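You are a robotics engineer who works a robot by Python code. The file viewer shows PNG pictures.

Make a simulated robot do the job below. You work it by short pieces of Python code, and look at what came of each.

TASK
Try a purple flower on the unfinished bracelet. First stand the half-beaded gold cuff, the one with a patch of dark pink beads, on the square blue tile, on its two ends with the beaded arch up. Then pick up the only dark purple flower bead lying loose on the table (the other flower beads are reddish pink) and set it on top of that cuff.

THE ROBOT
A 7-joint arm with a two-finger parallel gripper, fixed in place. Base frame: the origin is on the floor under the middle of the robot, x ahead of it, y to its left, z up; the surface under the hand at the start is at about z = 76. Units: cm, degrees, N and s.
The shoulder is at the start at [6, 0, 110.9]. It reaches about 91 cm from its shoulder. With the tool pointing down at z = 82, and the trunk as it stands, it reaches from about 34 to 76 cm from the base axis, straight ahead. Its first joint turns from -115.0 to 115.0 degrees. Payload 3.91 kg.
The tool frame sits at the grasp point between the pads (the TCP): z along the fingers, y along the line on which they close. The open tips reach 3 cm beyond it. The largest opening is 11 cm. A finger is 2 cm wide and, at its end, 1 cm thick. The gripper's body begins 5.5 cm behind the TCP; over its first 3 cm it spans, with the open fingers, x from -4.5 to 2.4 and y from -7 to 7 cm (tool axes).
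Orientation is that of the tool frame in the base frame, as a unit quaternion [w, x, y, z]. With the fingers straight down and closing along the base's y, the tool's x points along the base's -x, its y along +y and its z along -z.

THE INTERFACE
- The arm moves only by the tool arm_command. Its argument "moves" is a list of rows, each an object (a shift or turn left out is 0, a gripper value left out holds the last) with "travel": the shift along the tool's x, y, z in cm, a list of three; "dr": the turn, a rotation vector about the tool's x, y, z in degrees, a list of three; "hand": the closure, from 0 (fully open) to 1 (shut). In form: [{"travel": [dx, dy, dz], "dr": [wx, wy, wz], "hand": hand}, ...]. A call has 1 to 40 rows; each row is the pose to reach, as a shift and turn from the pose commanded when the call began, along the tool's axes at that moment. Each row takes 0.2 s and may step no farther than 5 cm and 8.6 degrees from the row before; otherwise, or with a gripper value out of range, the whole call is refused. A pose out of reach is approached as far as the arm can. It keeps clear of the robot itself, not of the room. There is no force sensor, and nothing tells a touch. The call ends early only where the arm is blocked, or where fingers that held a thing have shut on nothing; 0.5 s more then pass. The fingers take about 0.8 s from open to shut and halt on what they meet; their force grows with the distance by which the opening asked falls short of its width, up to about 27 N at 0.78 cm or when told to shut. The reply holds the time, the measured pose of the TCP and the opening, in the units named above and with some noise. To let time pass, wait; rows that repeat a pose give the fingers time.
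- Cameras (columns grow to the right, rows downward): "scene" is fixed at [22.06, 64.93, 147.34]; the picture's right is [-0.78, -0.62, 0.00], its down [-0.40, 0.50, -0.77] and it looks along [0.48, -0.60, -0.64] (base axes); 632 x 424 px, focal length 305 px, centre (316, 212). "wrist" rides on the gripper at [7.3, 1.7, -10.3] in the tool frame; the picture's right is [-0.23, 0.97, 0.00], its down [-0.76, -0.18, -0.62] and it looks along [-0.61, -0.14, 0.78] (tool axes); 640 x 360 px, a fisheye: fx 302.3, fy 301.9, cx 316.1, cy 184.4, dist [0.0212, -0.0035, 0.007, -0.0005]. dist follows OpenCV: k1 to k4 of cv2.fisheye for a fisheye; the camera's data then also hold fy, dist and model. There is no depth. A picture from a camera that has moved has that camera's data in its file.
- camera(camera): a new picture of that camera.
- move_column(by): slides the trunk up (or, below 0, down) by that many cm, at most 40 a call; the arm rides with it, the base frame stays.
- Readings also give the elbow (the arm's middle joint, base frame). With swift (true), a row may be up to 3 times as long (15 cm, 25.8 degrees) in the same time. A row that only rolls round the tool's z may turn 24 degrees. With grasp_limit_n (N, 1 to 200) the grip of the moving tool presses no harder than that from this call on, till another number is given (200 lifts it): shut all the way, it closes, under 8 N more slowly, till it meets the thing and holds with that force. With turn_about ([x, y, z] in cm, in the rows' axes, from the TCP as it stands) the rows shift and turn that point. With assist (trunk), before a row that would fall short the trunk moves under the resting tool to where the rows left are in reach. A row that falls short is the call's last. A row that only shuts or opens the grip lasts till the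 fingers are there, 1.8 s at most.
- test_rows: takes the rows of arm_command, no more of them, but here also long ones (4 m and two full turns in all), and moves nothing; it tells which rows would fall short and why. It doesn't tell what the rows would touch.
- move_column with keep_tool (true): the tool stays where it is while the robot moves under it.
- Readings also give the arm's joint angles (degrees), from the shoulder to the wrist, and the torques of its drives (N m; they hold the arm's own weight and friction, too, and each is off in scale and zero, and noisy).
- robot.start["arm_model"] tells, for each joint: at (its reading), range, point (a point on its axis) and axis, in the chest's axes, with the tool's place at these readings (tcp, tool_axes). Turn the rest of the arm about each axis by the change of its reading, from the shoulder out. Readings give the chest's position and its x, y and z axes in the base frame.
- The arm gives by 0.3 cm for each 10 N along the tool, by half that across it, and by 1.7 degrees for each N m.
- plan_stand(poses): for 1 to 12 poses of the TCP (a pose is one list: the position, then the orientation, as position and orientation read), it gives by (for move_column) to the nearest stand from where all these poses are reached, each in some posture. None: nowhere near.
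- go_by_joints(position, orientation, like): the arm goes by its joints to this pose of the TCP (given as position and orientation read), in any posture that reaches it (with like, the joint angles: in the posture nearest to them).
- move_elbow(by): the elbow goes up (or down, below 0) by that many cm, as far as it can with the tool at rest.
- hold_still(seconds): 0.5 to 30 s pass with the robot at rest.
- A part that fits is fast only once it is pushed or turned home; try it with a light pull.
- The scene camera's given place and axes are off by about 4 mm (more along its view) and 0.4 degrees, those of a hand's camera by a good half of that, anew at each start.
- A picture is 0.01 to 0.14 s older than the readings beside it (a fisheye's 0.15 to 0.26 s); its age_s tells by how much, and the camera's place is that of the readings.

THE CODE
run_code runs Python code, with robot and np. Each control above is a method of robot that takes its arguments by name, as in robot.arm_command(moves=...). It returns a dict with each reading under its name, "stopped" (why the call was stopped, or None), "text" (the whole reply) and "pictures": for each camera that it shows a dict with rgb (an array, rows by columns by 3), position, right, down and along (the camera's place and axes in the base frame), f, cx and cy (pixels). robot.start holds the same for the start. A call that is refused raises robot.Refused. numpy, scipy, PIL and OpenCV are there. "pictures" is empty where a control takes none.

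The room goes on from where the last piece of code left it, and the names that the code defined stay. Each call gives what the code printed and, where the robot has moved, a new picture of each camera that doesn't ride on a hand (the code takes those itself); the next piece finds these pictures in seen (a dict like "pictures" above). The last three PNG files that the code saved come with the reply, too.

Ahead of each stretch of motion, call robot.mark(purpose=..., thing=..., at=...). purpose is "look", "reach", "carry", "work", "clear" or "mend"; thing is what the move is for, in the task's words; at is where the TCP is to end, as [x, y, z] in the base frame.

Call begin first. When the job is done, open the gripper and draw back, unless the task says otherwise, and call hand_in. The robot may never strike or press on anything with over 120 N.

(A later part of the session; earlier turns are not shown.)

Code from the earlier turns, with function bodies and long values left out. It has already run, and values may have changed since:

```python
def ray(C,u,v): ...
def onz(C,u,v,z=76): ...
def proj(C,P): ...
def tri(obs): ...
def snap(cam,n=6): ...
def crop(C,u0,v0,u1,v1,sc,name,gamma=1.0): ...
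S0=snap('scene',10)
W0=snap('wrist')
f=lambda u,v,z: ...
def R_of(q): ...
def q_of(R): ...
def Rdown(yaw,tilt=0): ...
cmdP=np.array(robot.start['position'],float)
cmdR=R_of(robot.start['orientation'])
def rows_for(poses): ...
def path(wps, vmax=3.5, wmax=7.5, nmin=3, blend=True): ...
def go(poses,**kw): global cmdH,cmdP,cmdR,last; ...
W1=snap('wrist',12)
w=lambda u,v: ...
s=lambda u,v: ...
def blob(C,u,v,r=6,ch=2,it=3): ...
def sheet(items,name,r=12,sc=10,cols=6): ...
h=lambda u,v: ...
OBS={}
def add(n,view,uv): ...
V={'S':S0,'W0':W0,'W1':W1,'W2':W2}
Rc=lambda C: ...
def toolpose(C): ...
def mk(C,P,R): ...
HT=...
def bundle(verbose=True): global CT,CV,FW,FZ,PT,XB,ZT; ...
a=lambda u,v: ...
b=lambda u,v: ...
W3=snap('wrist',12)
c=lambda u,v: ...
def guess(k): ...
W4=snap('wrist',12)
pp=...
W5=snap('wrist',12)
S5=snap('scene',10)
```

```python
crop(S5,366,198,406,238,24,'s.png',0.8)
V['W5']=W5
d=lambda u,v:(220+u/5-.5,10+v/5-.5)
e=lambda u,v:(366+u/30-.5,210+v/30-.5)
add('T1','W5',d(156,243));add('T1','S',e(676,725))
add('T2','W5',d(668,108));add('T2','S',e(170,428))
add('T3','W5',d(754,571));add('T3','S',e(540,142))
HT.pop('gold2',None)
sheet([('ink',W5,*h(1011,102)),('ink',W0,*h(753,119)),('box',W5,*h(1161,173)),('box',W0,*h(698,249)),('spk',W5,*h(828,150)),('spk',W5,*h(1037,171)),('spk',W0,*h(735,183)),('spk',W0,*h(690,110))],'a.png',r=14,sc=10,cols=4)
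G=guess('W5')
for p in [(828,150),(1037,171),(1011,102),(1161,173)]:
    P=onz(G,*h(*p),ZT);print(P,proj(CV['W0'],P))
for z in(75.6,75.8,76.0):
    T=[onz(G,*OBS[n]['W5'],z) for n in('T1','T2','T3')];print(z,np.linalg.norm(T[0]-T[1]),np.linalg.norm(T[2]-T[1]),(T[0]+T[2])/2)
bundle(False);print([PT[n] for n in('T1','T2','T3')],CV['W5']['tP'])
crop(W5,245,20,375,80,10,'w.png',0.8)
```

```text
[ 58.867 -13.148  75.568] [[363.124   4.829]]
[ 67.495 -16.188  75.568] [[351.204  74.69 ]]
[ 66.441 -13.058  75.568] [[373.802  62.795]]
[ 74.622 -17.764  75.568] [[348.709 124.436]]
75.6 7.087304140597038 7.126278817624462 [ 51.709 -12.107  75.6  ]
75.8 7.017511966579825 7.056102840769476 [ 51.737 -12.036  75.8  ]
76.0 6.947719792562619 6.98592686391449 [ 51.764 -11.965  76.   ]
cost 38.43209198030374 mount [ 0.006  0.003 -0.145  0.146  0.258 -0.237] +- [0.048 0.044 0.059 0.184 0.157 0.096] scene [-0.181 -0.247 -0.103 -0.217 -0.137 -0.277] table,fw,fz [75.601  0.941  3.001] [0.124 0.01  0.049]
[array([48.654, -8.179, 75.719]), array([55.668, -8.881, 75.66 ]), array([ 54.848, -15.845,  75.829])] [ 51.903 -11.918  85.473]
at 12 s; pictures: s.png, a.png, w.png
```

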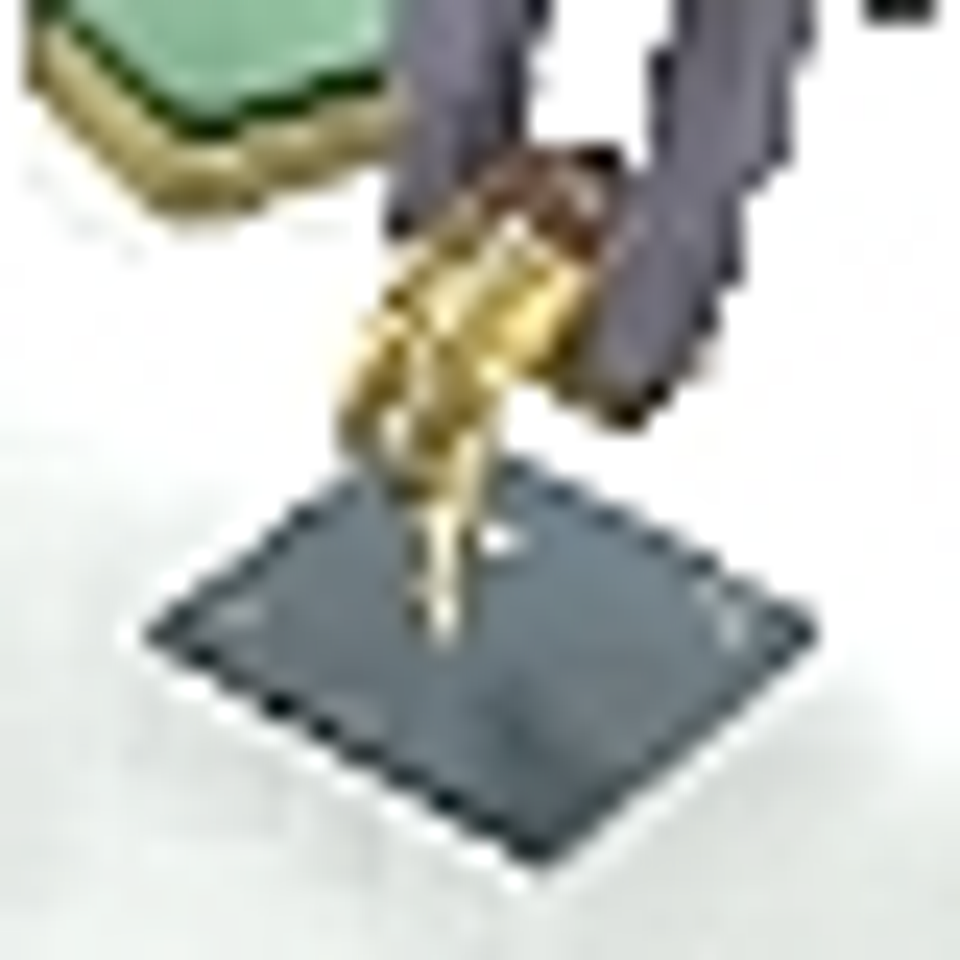

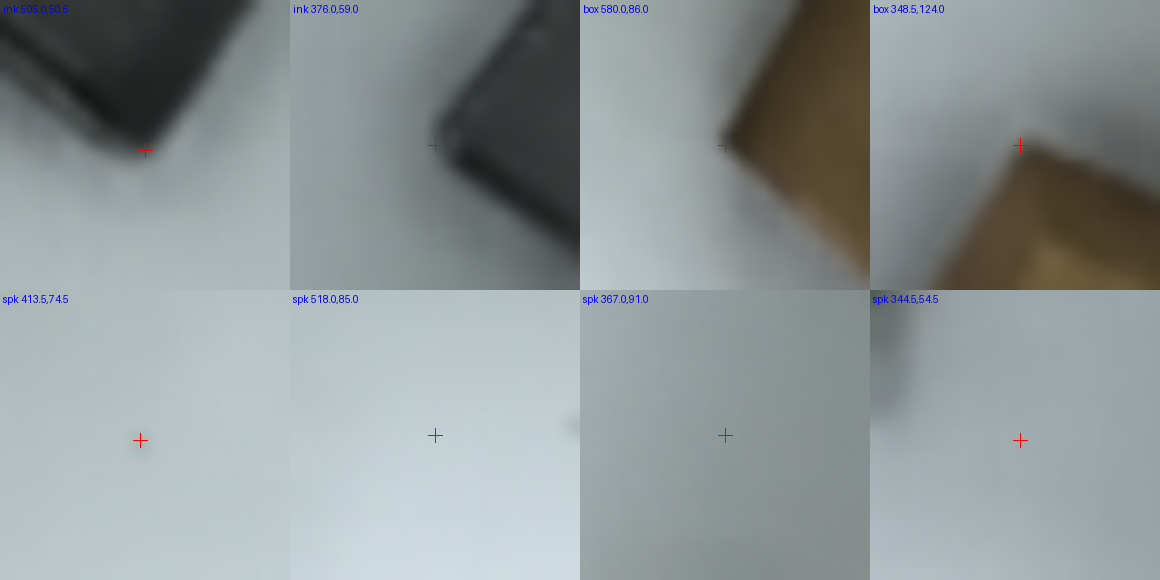

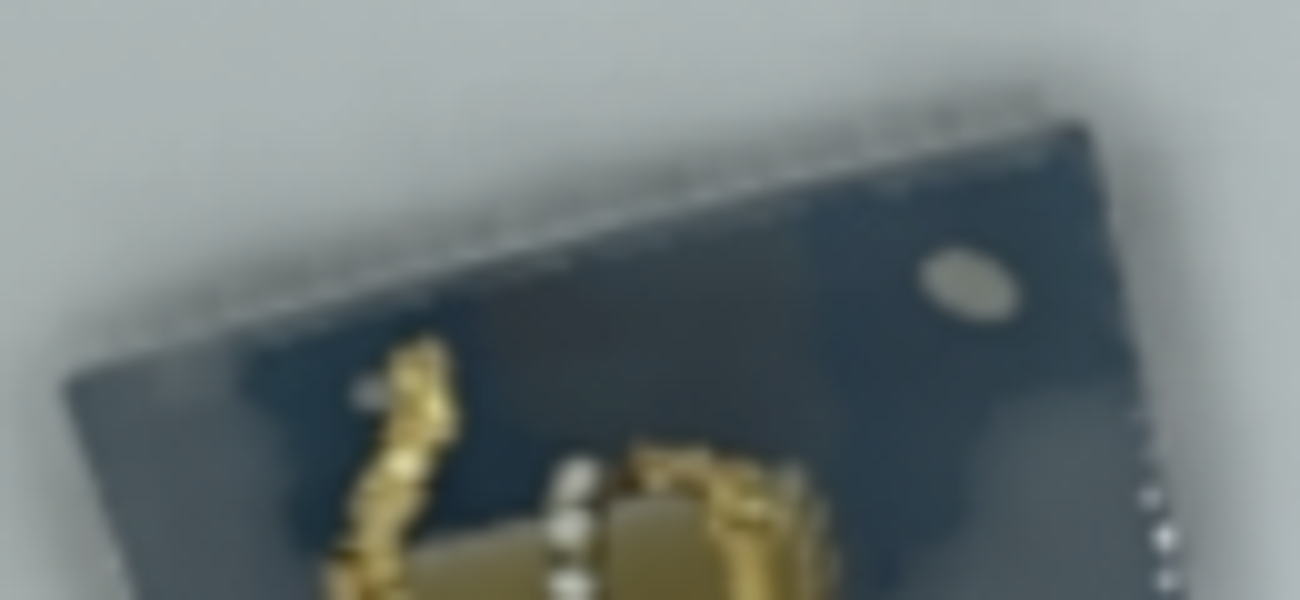

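```python
print(tri([(CV['S'],383.8,224.2),(CV['W5'],287,54)]))
robot.mark(purpose='carry',thing='half-beaded gold cuff',at=[51.95,-11.95,82.33])
R=cmdR
pp=[([51.55,-11.82,85.0],R,1),([51.2,-11.85,84.3],R,1),([51.3,-11.86,83.75],R,1),([51.55,-11.9,83.3],R,1),([51.8,-11.93,82.9],R,1),([51.93,-11.95,82.6],R,1),([51.95,-11.95,82.42],R,1),([51.95,-11.95,82.35],R,1)]
go(pp)
W6=snap('wrist',12);crop(W6,220,10,420,210,5,'w2.png',0.7)
S6=snap('scene',10);crop(S6,366,198,406,238,24,'s.png',0.8)
print(toolpose(W6)[0])
```

```text
(array([51.281, -8.513, 78.199]), [array([-0.7,  0.1]), array([-2.1,  3.2])])
time_s: 14.0
position: [51.94, -12.01, 82.64]
orientation: [0.001, 0.751, 0.66, 0.001]
opening: 2.4
joint angles: [5.5, 54.1, -12.7, 106.9, 28.5, 22.0, 57.8]
joint torques: [0.61, -18.84, -2.24, -2.63, 0.16, -0.18, 0.14]
elbow: [39.47, -3.85, 130.73]
joints allow a turn about the tool's z of: [150.0, -310.0]
trunk travel left (down, up): [-69.4, 29.6]
chest position: [-0.08, 0.07, 110.78]
chest axes: [[1.0, 0.0, 0.0001], [0.0, 1.0, -0.0001], [-0.0001, 0.0001, 1.0]]
err [-0.01 -0.06  0.29] [-0.162  0.01   0.08 ]
[ 51.91  -12.083  82.588]
at 17 s; pictures: scene, w2.png, s.png
```

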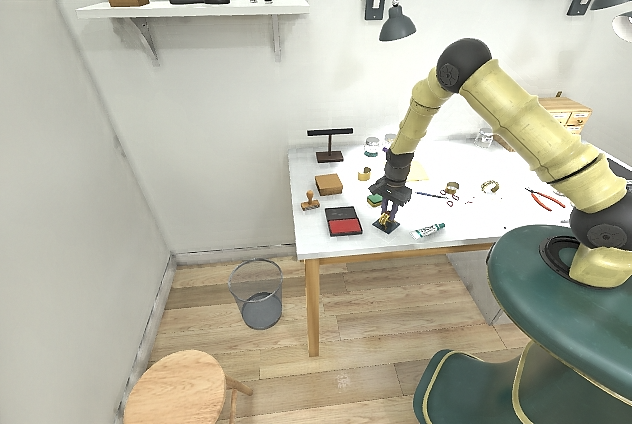

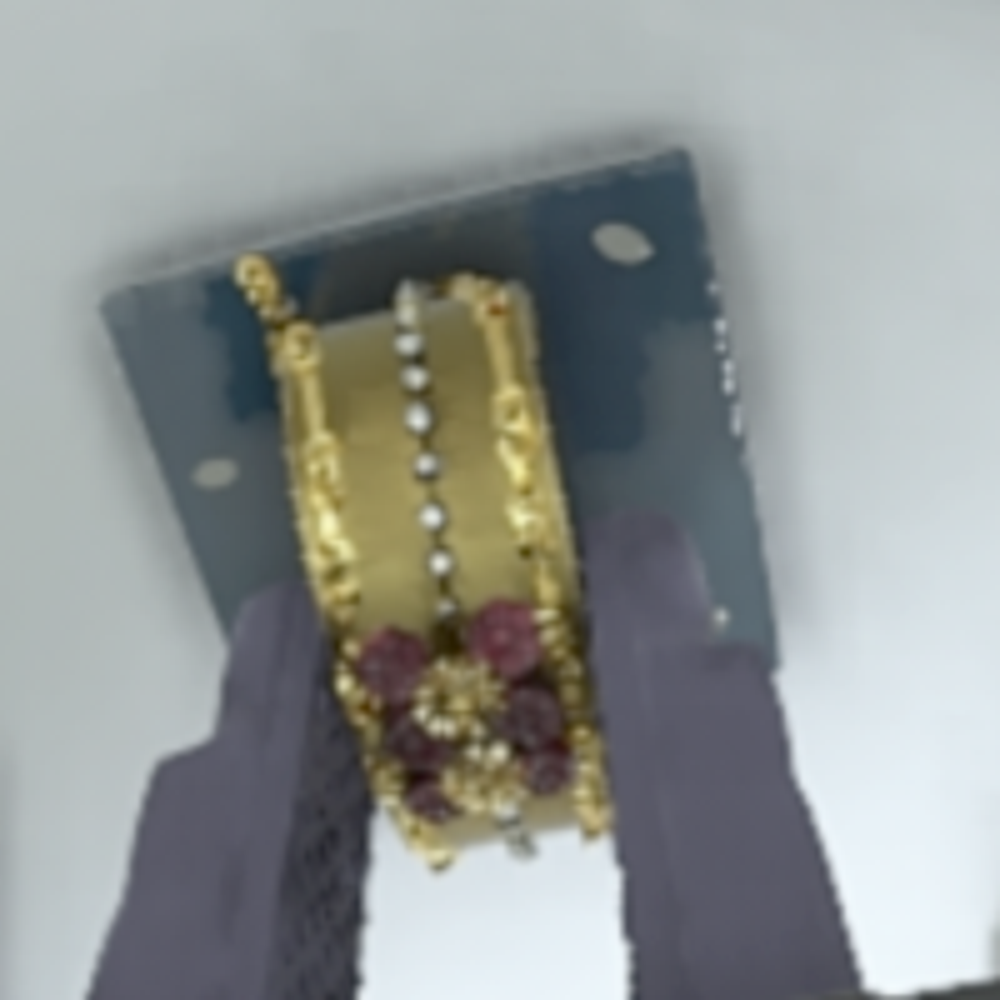

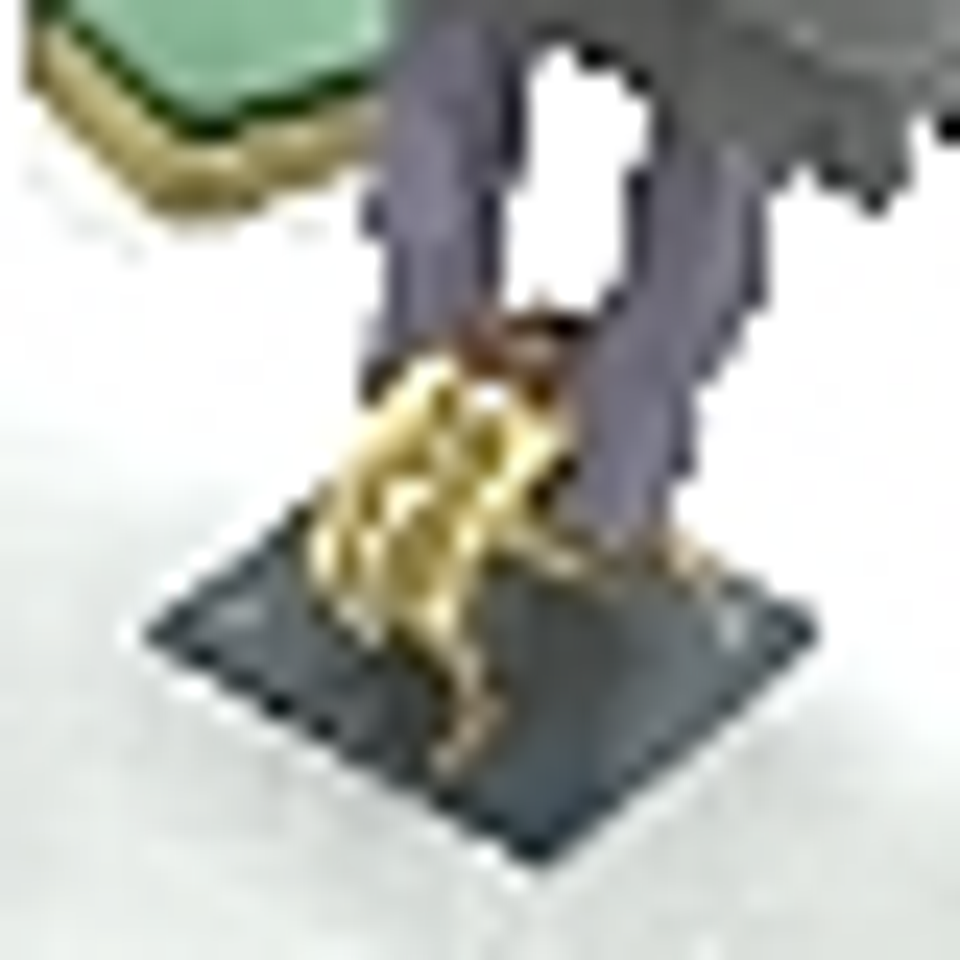

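```python
robot.mark(purpose='clear',thing='half-beaded gold cuff',at=[49,-13.5,88])
R=cmdR
go([([51.95,-11.95,82.55],R,1),([51.95,-11.95,82.58],R,0.7),([51.95,-11.95,82.58],R,0.65),([51.95,-11.95,82.6],R,0.62),([51.95,-11.95,83.2],R,0.62),([51.95,-11.95,84.5],R,0.62),([51.9,-12,86],R,0.62),([51,-12.5,87.2],R,0.62),([48.5,-13.8,87.6],R,0.62),([47,-14.6,87.7],R,0.62)])
W7=snap('wrist',12);crop(W7,0,0,640,360,2,'w.png',0.8)
S7=snap('scene',10);crop(S7,366,198,406,238,24,'s.png',0.8)
print(toolpose(W7)[0])
```

```text
time_s: 19.2
position: [47.09, -14.65, 87.72]
orientation: [0.002, 0.752, 0.659, 0.001]
opening: 4.21
joint angles: [9.3, 44.6, -13.5, 116.8, 27.0, 21.4, 53.1]
joint torques: [0.41, -18.35, -2.67, -3.88, 0.04, -0.08, 0.14]
elbow: [35.46, -5.79, 135.93]
joints allow a turn about the tool's z of: [160.0, -310.0]
trunk travel left (down, up): [-69.4, 29.6]
chest position: [-0.05, 0.06, 110.77]
chest axes: [[1.0, 0.0, -0.0002], [0.0, 1.0, 0.0], [0.0002, 0.0, 1.0]]
err [ 0.09 -0.05  0.02] [-0.248 -0.065  0.242]
[ 47.115 -14.551  87.615]
at 19 s; pictures: scene, w.png, s.png
```

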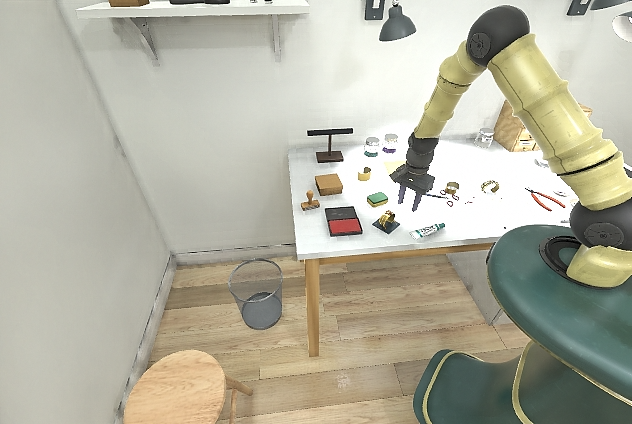

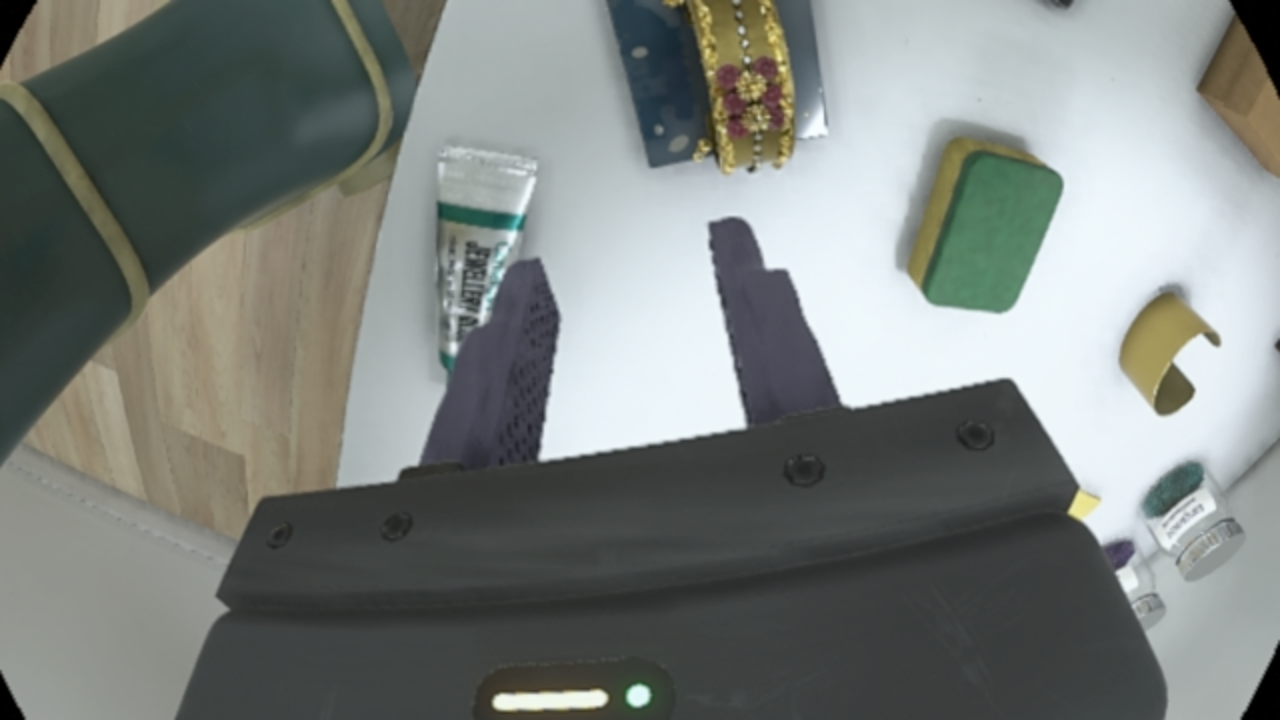

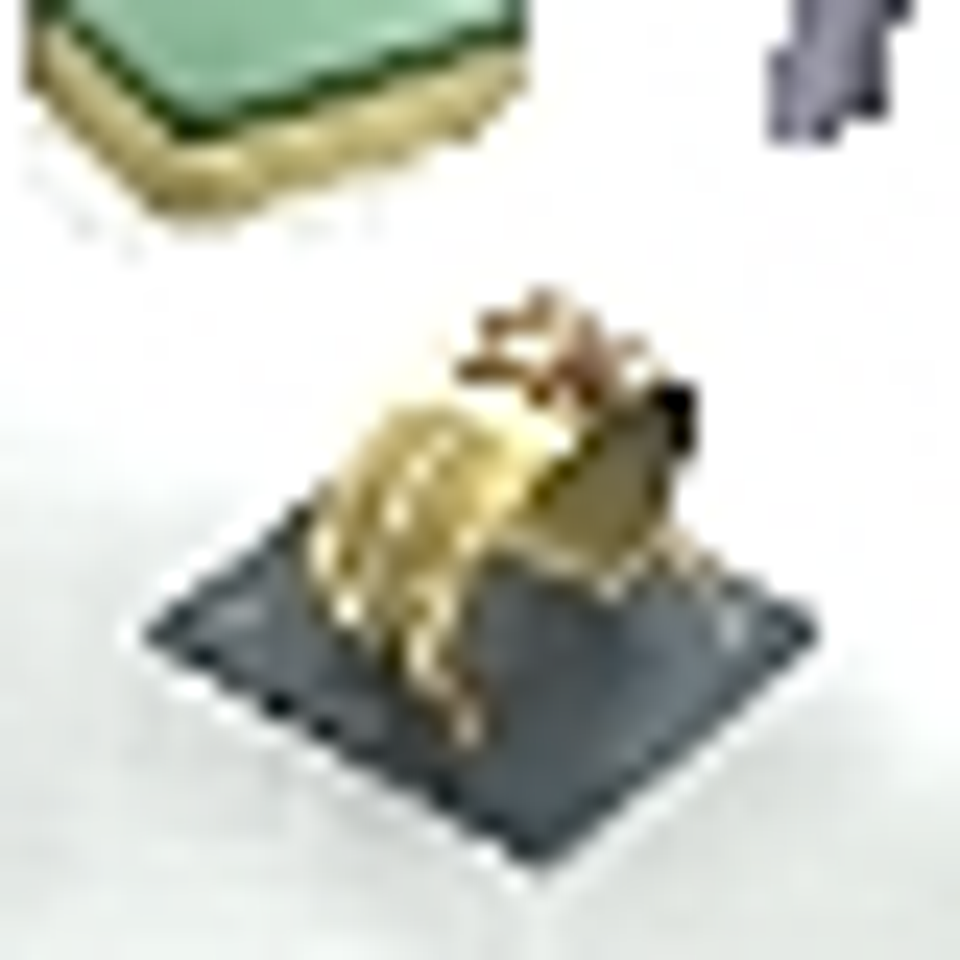

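```python
crop(W7,340,10,410,95,12,'w.png',0.65)
fl=onz(CV['S'],504.54,227.46,75.75);print(fl)
for yaw in (-97,-110,-80):
    pp=[([36,-24,89],Rdown(yaw)),([20.5,-35,85],Rdown(yaw)),([fl[0],fl[1],78.6],Rdown(yaw))]
    print(yaw,robot.test_rows(moves=rows_for(pp))['text'])
print(S0['rgb'][225:231,502:508])
crop(W1,20,160,120,250,10,'w2.png',0.8)
```

```text
[ 18.92  -35.831  75.75 ]
-97 every row is in reach
-110 every row is in reach
-80 every row is in reach
[[[255 255 255]
  [255 255 255]
  [255 255 255]
  [255 255 255]
  [254 254 255]
  [254 255 255]]

 [[255 255 255]
  [255 255 255]
  [255 255 255]
  [255 255 255]
  [255 255 255]
  [253 254 254]]

 [[255 255 255]
  [255 255 255]
  [  8   7   9]
  [ 89  88  91]
  [255 255 255]
  [254 255 255]]

 [[255 255 255]
  [255 255 255]
  [125 125 127]
  [ 50  50  52]
  [239 240 241]
  [255 255 255]]

 [[254 255 254]
  [255 255 255]
  [255 255 255]
  [255 255 255]
  [255 255 255]
  [249 252 251]]

 [[253 254 254]
  [253 254 253]
  [254 255 255]
  [251 253 252]
  [248 250 249]
  [255 255 255]]]
at 19 s; pictures: scene, w.png, w2.png
```

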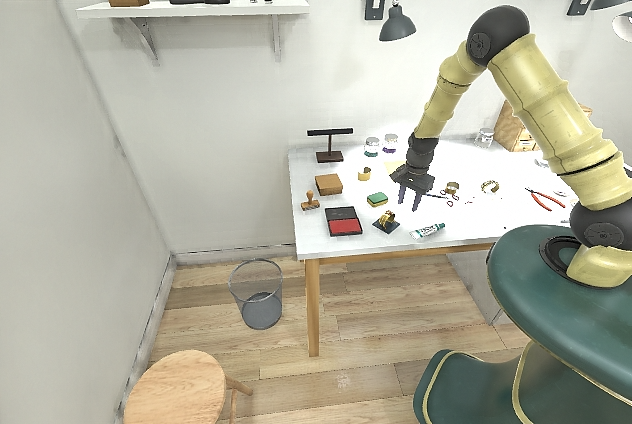

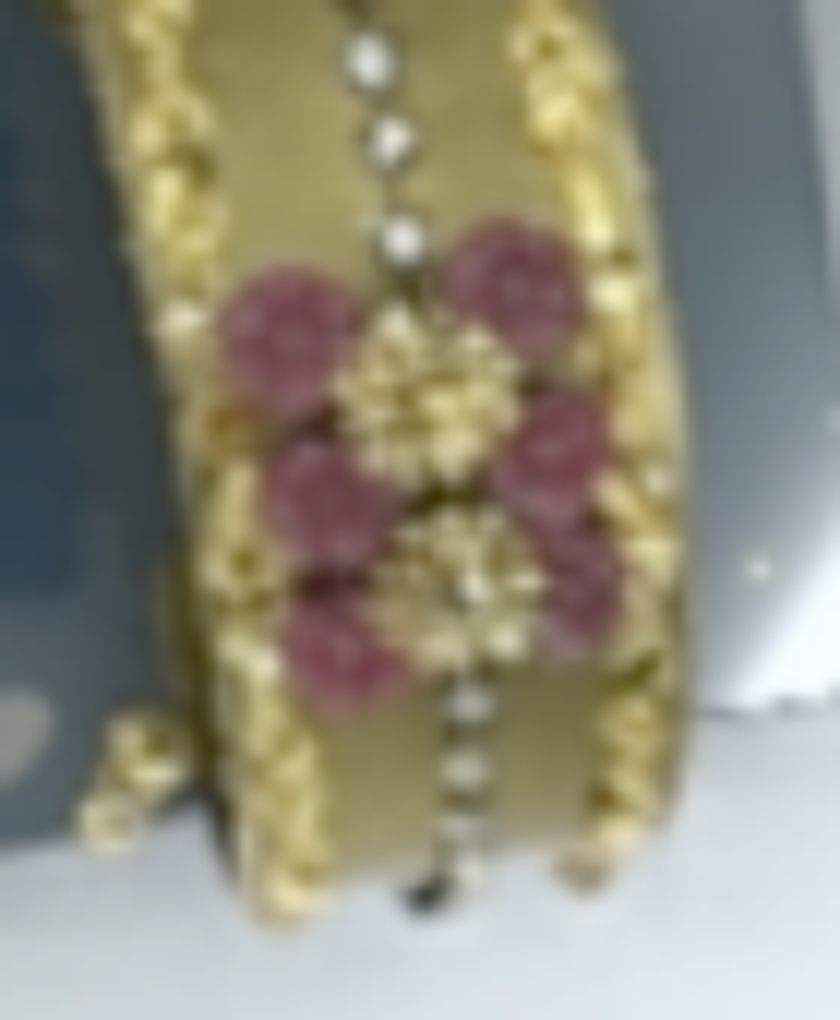

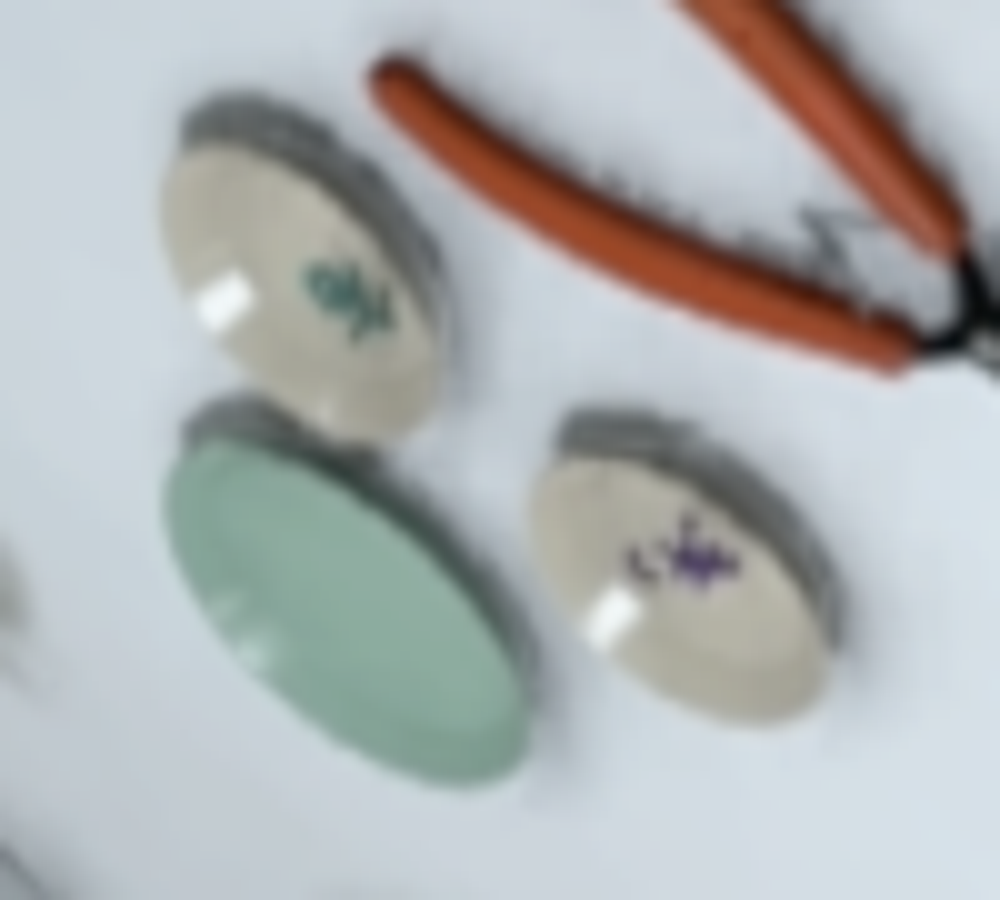

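```python
robot.mark(purpose='reach',thing='dark purple flower bead',at=[18.9,-35.8,78.7])
pp=path([([33,-27,87.5],Rdown(-97.3),0.75),([22.8,-34.2,83.5],Rdown(-97.3),0.8)],vmax=3.8)
go(pp)
W8=snap('wrist',12);crop(W8,0,0,640,360,2,'w.png',0.8)
print(toolpose(W8)[0])
```

```text
time_s: 21.9
position: [22.69, -34.19, 83.6]
orientation: [0.001, 0.75, 0.661, -0.001]
opening: 2.14
joint angles: [61.9, 46.9, -2.4, 127.1, 15.7, 6.2, 18.1]
joint torques: [0.55, -18.27, -2.23, -2.2, 0.17, -0.26, 0.16]
elbow: [20.3, -27.36, 134.44]
joints allow a turn about the tool's z of: [210.0, -280.0]
trunk travel left (down, up): [-69.4, 29.6]
chest position: [-0.05, 0.06, 110.77]
chest axes: [[1.0, 0.0, -0.0002], [0.0, 1.0, 0.0], [0.0002, 0.0, 1.0]]
err [-0.11  0.01  0.1 ] [-0.01  -0.162 -0.082]
[ 22.792 -34.164  83.587]
at 22 s; pictures: scene, w.png
```

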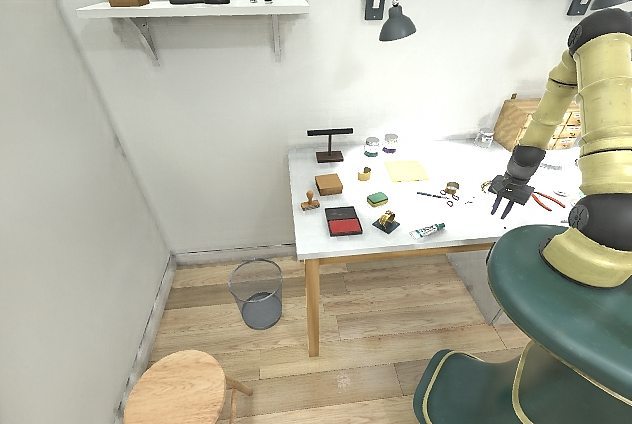

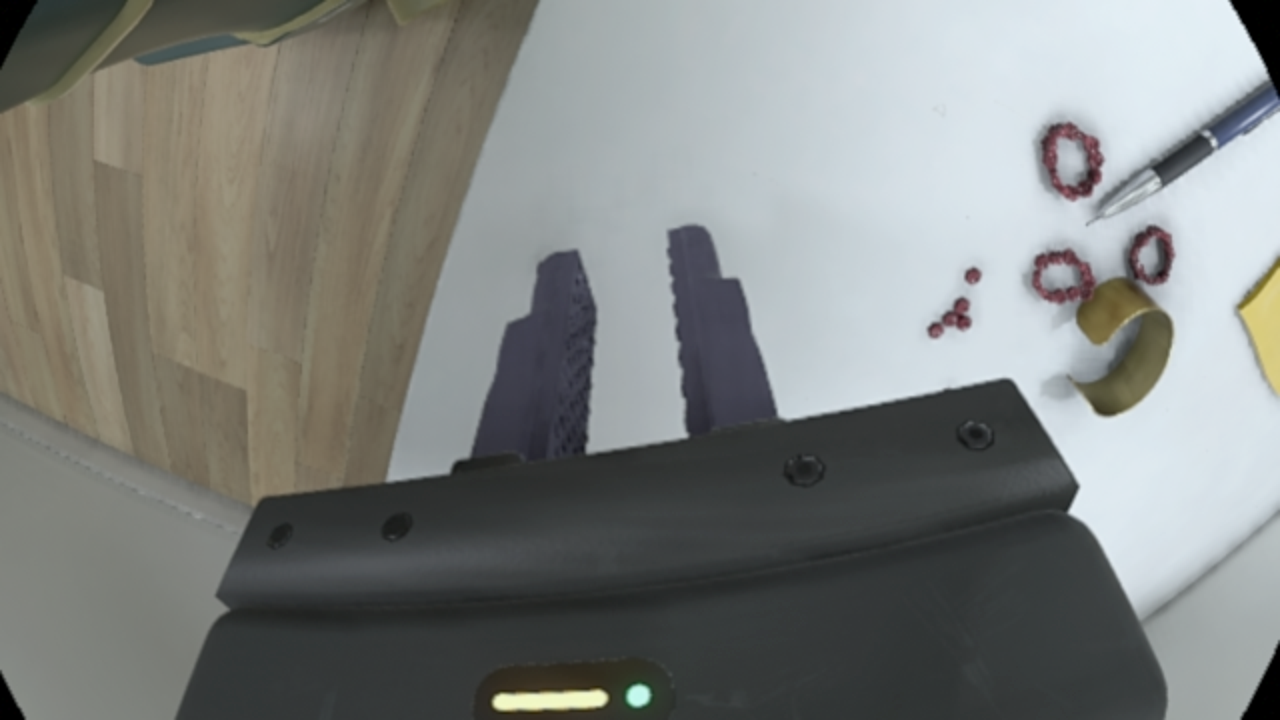

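```python
V['W8']=W8;V['W7']=W7;V['W6']=W6
print(proj(guess('W8'),fl))
go(path([([19.0,-35.85,81.0],Rdown(-97.3),0.8)],vmax=2.5))
W9=snap('wrist',12);crop(W9,0,0,640,360,2,'w.png',0.8);V['W9']=W9
crop(W9,260,70,370,170,10,'w2.png',0.6)
print(toolpose(W9)[0],proj(guess('W9'),fl))
```

```text
[[271.344 138.035]]
time_s: 23.1
position: [19.04, -35.81, 81.01]
orientation: [0.001, 0.75, 0.661, -0.001]
opening: 2.14
joint angles: [69.0, 50.9, -1.1, 125.7, 13.1, 3.3, 14.4]
joint torques: [1.13, -19.08, -0.94, -1.43, 0.08, -0.24, 0.06]
elbow: [17.35, -30.45, 132.38]
joints allow a turn about the tool's z of: [220.0, -280.0]
trunk travel left (down, up): [-69.4, 29.6]
chest position: [-0.06, 0.04, 110.77]
chest axes: [[1.0, 0.0, -0.0001], [0.0, 1.0, 0.0002], [0.0001, -0.0002, 1.0]]
err [0.04 0.04 0.01] [-0.01  -0.162 -0.082]
[ 19.157 -35.765  81.051] [[311.517 118.11 ]]
at 23 s; pictures: scene, w.png, w2.png
```

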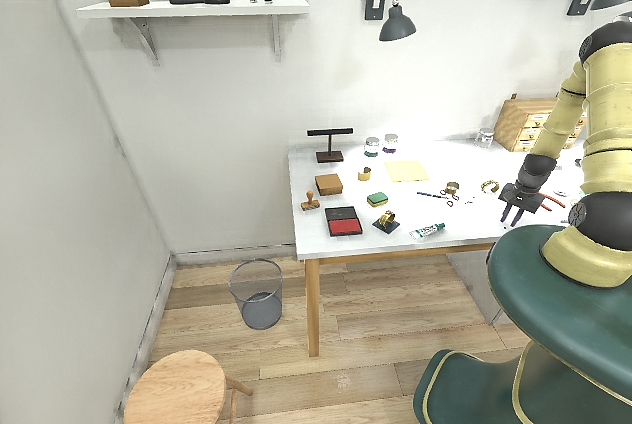

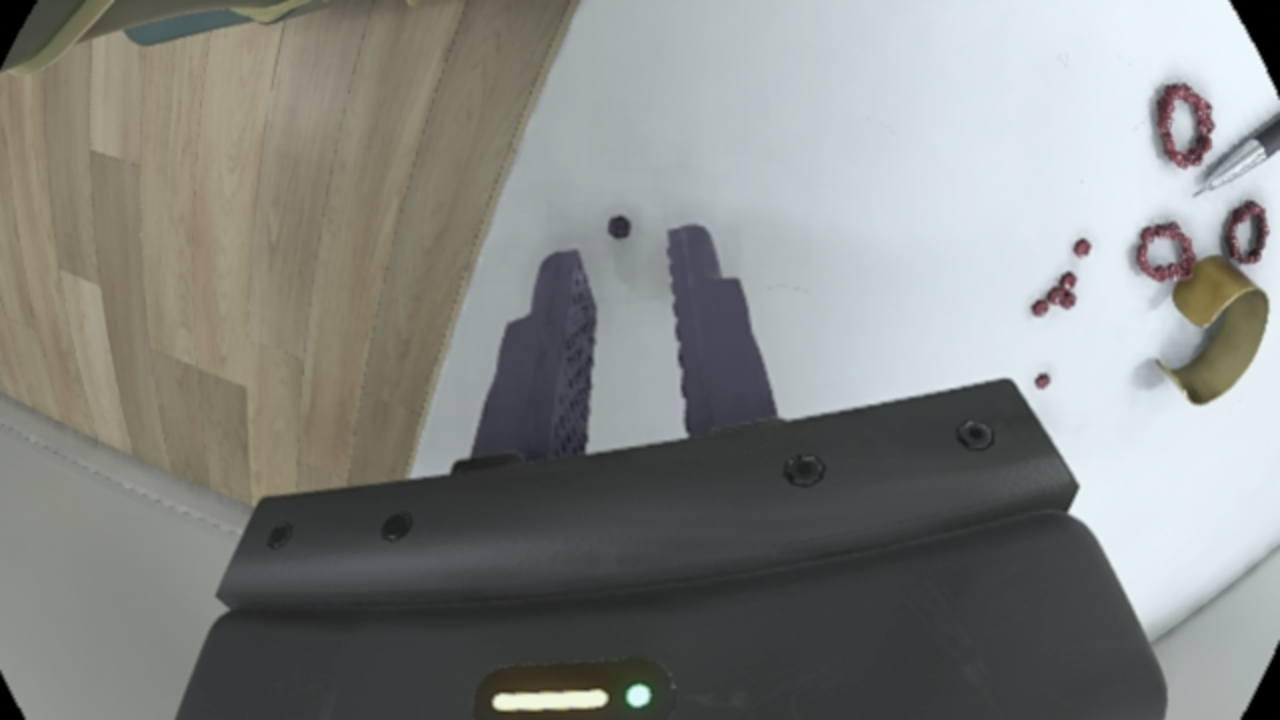

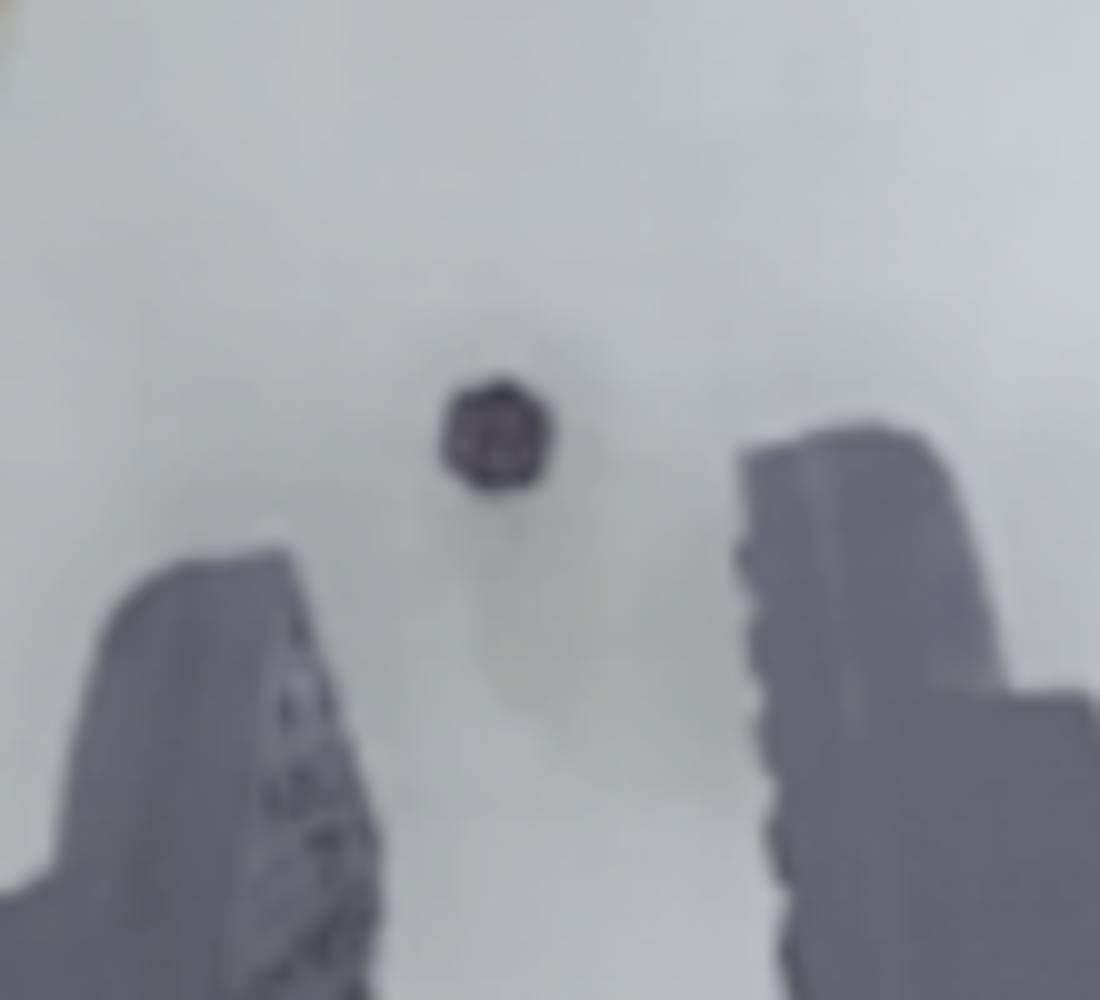

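```python
add('p2','W8',blob(W8,*h(973,275),6.5,1));add('p2','W9',blob(W9,*h(1082,247),6.5,1));add('p1','W9',blob(W9,*h(1042,381),5.5,1))
add('p3','W8',h(935,330));add('p3','W9',h(1039.5,308));add('p3','W1',(200+126/7-.5,352/7-.5));HT['p3']=.2
add('fl','W9',blob(W9,309.3,113,9,1));add('fl','S',(504.54,227.46));HT['fl']=.2
add('tip','W1',(200+617/7-.5,178/7-.5));add('tip','W8',h(1086,225));add('tip','W9',h(1192,197))
add('c1','W8',h(1238,311))
add('box','W5',(579.6,85.4));add('box','W0',(349.0,123.3));add('box','W7',h(1197,90));HT['box']=0
g=lambda u,v:(340+u/12-.5,10+v/12-.5)
add('T1','W6',d(99,301));add('T2','W6',d(689,146));add('T3','W7',h(829,136));add('T4','W7',h(649,168));add('T4','S',e(1035,420))
for n in('T1','T2','T3','T4'): HT[n]=.58
add('spk','W5',blob(W5,413.5,75,2.5,1));add('spk','W7',blob(W7,*h(909,45),2.5,1));HT['spk']=0
items=[(n+k,V[k],*uv) for n in ['p1','p2','p3','fl','tip','c1','box','T1','T2','T3','T4','spk'] for k,uv in OBS[n].items() if k!='S']
sheet(items,'a.png',r=10,sc=10,cols=7)
W9b=snap('wrist',30);crop(W9b,297,101,322,126,36,'w.png',0.5)
from scipy.ndimage import map_coordinates
G=guess('W9');c0=onz(G,*OBS['fl']['W9'],75.78);print(c0,G['tR'].inv().apply(c0-G['tP']))
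img=W9b['rgb'][:,:,1].astype(float);rr=np.linspace(0.1,.55,91);out=[]
for a_ in range(0,360,10):
    dv=G['tR'].apply([np.cos(np.radians(a_)),np.sin(np.radians(a_)),0]);uv=proj(G,c0+rr[:,None]*dv)
    p=map_coordinates(img,[uv[:,1],uv[:,0]],order=3);th=(p[-1]+35)/2;out.append(rr[np.argmax(p>th)])
out=np.array(out);print(out);F=np.fft.rfft(out)/18;print(np.abs(F)[:9],[round(-np.degrees(np.angle(F[k]))/k,1) for k in range(1,9)])
```

```text
[ 18.912 -35.491  75.78 ] [ 0.25  -0.28   5.271]
[0.36  0.38  0.385 0.38  0.36  0.35  0.355 0.35  0.345 0.335 0.325 0.32
 0.315 0.33  0.35  0.365 0.37  0.365 0.35  0.355 0.37  0.365 0.36  0.345
 0.345 0.355 0.35  0.34  0.325 0.32  0.325 0.34  0.355 0.37  0.37  0.36 ]
[0.702 0.005 0.021 0.002 0.007 0.002 0.01  0.003 0.004] [np.float64(-4.4), np.float64(13.4), np.float64(27.3), np.float64(-23.1), np.float64(19.5), np.float64(25.3), np.float64(8.9), np.float64(-22.3)]
at 23 s; pictures: a.png, w.png
```

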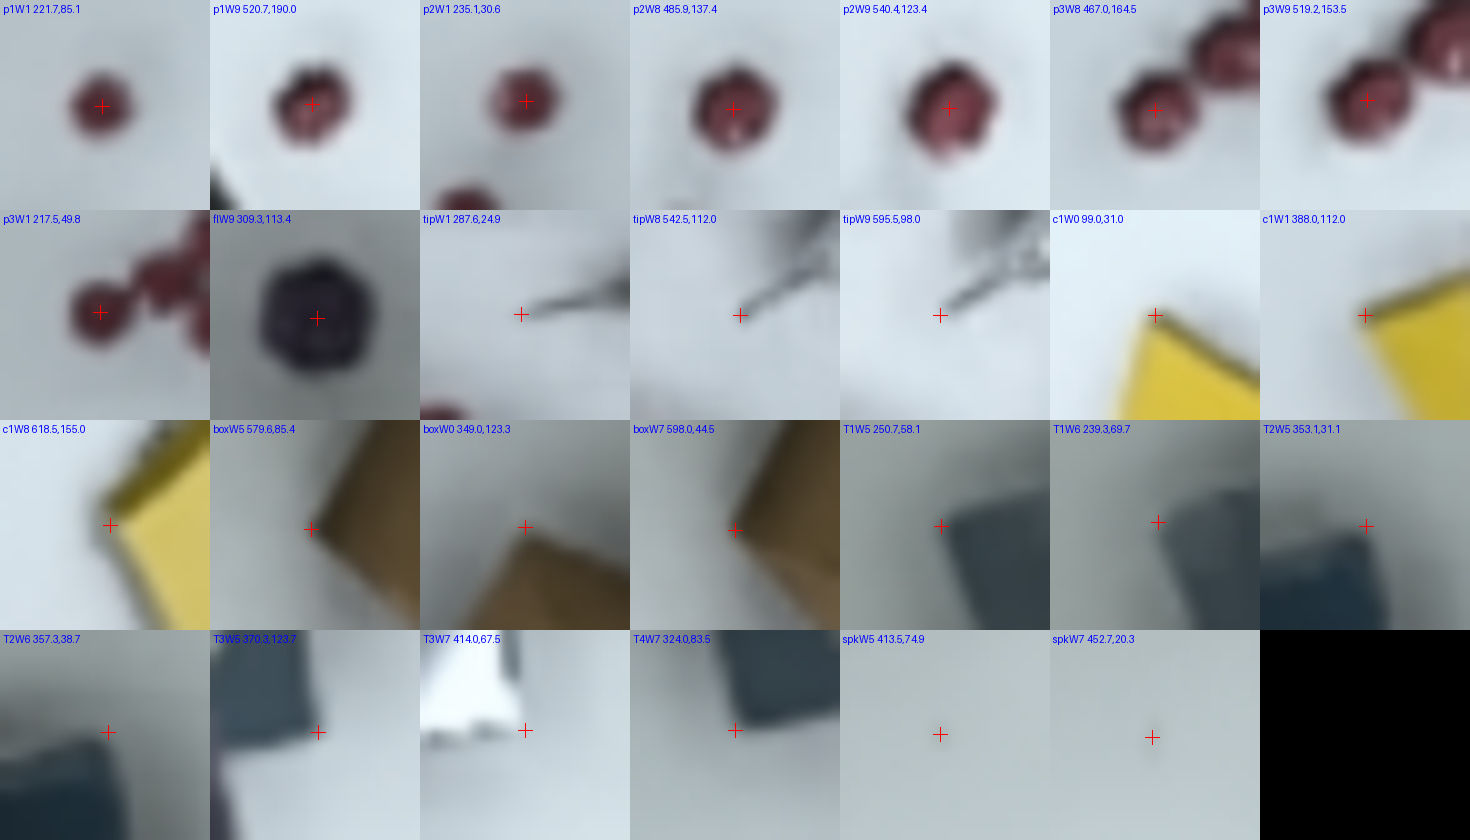

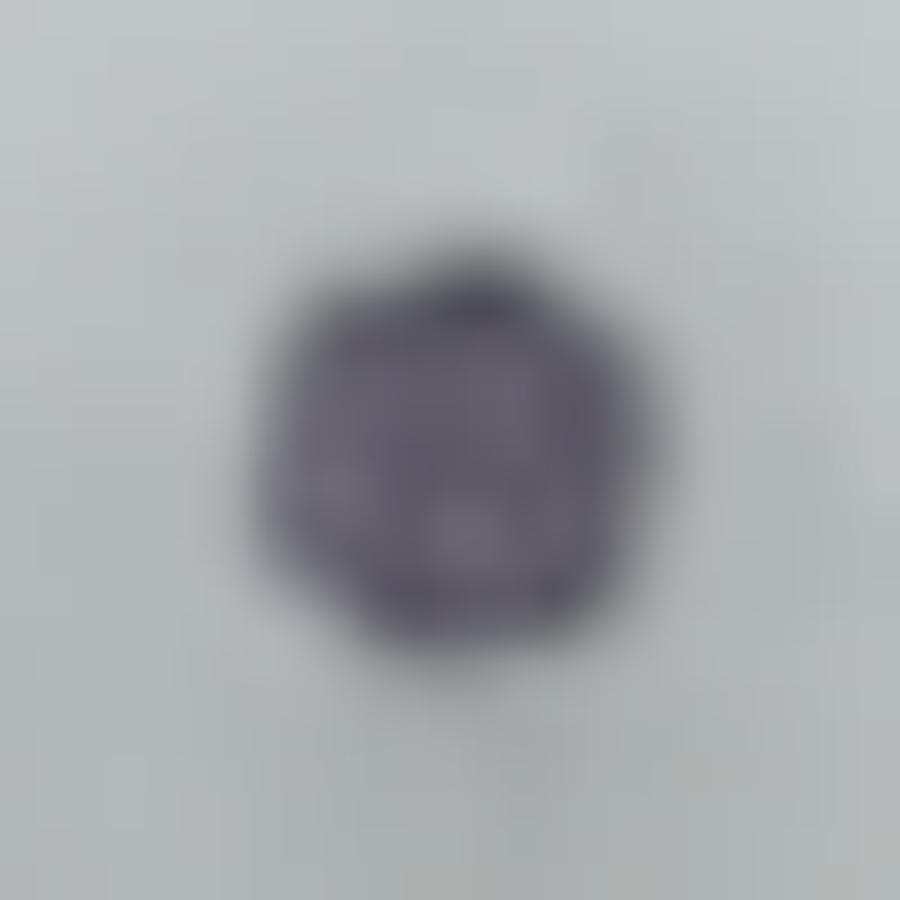

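```python
OBS['p2']['W9']=(540.4,123.6);OBS['p2']['W1']=(234.9,30.6);OBS['p3']['W8']=(467.2,164.6);OBS['p3']['W9']=(519.5,153.6);OBS['p3']['W1']=(217.6,50.0)
OBS['c1']['W8']=(617.6,154.2);OBS['tip']['W9']=(596,97.7);OBS['T3']['W7']=(413.6,67.2);OBS['T4']['W7']=(324.2,83.6)
for n in ['gold2','r2','r3','r4','r5','chf']: OBS.pop(n,None)
bundle(True)
C=CV['W9'];print(C['tP'],C['tR'].inv().apply(PT['fl']-C['tP']))
```

```text
cost 49.42966127207735 mount [ 0.023  0.012 -0.132  0.061  0.236 -0.209] +- [0.044 0.035 0.058 0.163 0.122 0.084] scene [-0.223 -0.602 -0.046 -0.229 -0.231 -0.059] table,fw,fz [75.498  0.941  3.001] [0.084 0.01  0.049]
c1 S [0.188 0.621]
c2 W0 [-0.257  0.707]
c4 S [-0.751 -0.116]
gold1 W1 [ 0.786 -0.206]
W0 Lf [-0.085  0.645]
['W0', 'W1', 'W2', 'W3', 'W5', 'W8', 'W7', 'W6', 'W9']
[[ 0.006 -0.062  0.01   0.051 -0.066  0.206]
 [ 0.149  0.13  -0.028  0.067  0.157 -0.673]
 [-0.084 -0.061  0.042 -0.047 -0.041  0.08 ]
 [-0.064  0.016 -0.046 -0.121 -0.04   0.06 ]
 [-0.048  0.015  0.015  0.069 -0.025  0.014]
 [-0.082 -0.013 -0.016  0.157  0.039 -0.08 ]
 [ 0.112  0.014 -0.008 -0.13   0.063 -0.012]
 [-0.014  0.036 -0.011  0.025  0.024 -0.046]
 [ 0.079 -0.04   0.053 -0.132 -0.071  0.022]]
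g3 [ 24.282 -52.555  75.719]
g1 [ 26.584 -49.875  75.748]
g2 [ 25.92  -50.486  75.712]
s1 [ 23.619 -49.428  75.685]
s2 [ 24.058 -50.215  75.679]
s3 [ 23.907 -50.894  75.683]
t1 [ 14.476 -54.575  75.667]
t2 [ 19.811 -57.447  75.542]
p1 [ 32.774 -46.885  75.685]
p2 [ 34.025 -40.968  75.678]
c1 [ 50.878 -47.756  75.603]
c2 [ 62.4   -37.     75.611]
c3 [ 73.092 -48.629  75.656]
c4 [ 61.499 -59.32   75.699]
pen [ 52.573 -35.3    75.931]
pkL [ 37.99  -57.973  80.547]
pkR [ 39.02  -58.277  80.388]
gold1 [ 38.429 -58.487  80.717]
pkL2 [ 37.864 -58.675  80.752]
pkR2 [ 38.927 -58.937  80.707]
pkL3 [ 37.604 -59.503  80.427]
pkR3 [ 38.74  -59.736  80.399]
r0 [ 38.797 -57.367  80.278]
r1 [ 38.901 -57.029  80.086]
T1 [48.664 -8.133 76.067]
T2 [55.561 -8.822 76.071]
T3 [ 54.75  -15.796  76.038]
p3 [ 32.305 -43.065  75.682]
fl [ 18.978 -35.599  75.703]
tip [ 39.156 -39.898  75.983]
box [ 74.538 -17.742  75.503]
T4 [ 47.831 -14.977  76.076]
spk [ 58.799 -13.157  75.524]
[ 19.235 -35.805  81.104] [ 0.188 -0.296  5.399]
at 23 s; pictures: none, as the robot has not moved
```

```python
tgt=cmdP+cmdR.apply([-0.08,-0.29,0]);tgt[2]=78.55
robot.mark(purpose='reach',thing='dark purple flower bead',at=[float(x) for x in tgt])
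R=cmdR
go([(np.r_[(tgt[:2]+cmdP[:2])/2,80.5],R,0.85),(np.r_[tgt[:2],79.7],R,0.85),(np.r_[tgt[:2],79.1],R,0.85),(np.r_[tgt[:2],78.72],R,0.85),(tgt,R,0.85)])
W10=snap('wrist',12);V['W10']=W10
crop(W10,260,90,370,190,10,'w2.png',0.6)
print(toolpose(W10)[0])
uv=blob(W10,*proj(guess('W10'),PT['fl'])[0],9.5,1);print(uv)
for z in(2.7,2.8,2.9,3.0): print(onz(CT,*uv,z))
```

```text
time_s: 24.2
position: [18.65, -35.89, 79.0]
orientation: [0.001, 0.75, 0.661, -0.001]
opening: 1.56
joint angles: [70.2, 54.3, -0.4, 124.6, 12.8, 1.2, 14.0]
joint torques: [1.66, -14.6, -1.56, -1.63, -0.03, -0.39, -0.01]
elbow: [17.27, -31.51, 130.5]
joints allow a turn about the tool's z of: [230.0, -360.0]
trunk travel left (down, up): [-69.4, 29.6]
chest position: [-0.09, 0.11, 110.8]
chest axes: [[1.0, 0.0, 0.0002], [0.0, 1.0, -0.0005], [-0.0002, 0.0005, 1.0]]
err [-0.052  0.003  0.45 ] [-0.01  -0.162 -0.082]
[ 18.68  -35.841  79.058]
(np.float64(320.76790303296826), np.float64(127.06270699630328))
[0.56  0.419 2.7  ]
[0.509 0.409 2.8  ]
[0.457 0.399 2.9  ]
[0.406 0.389 3.   ]
at 24 s; pictures: scene, w2.png
```

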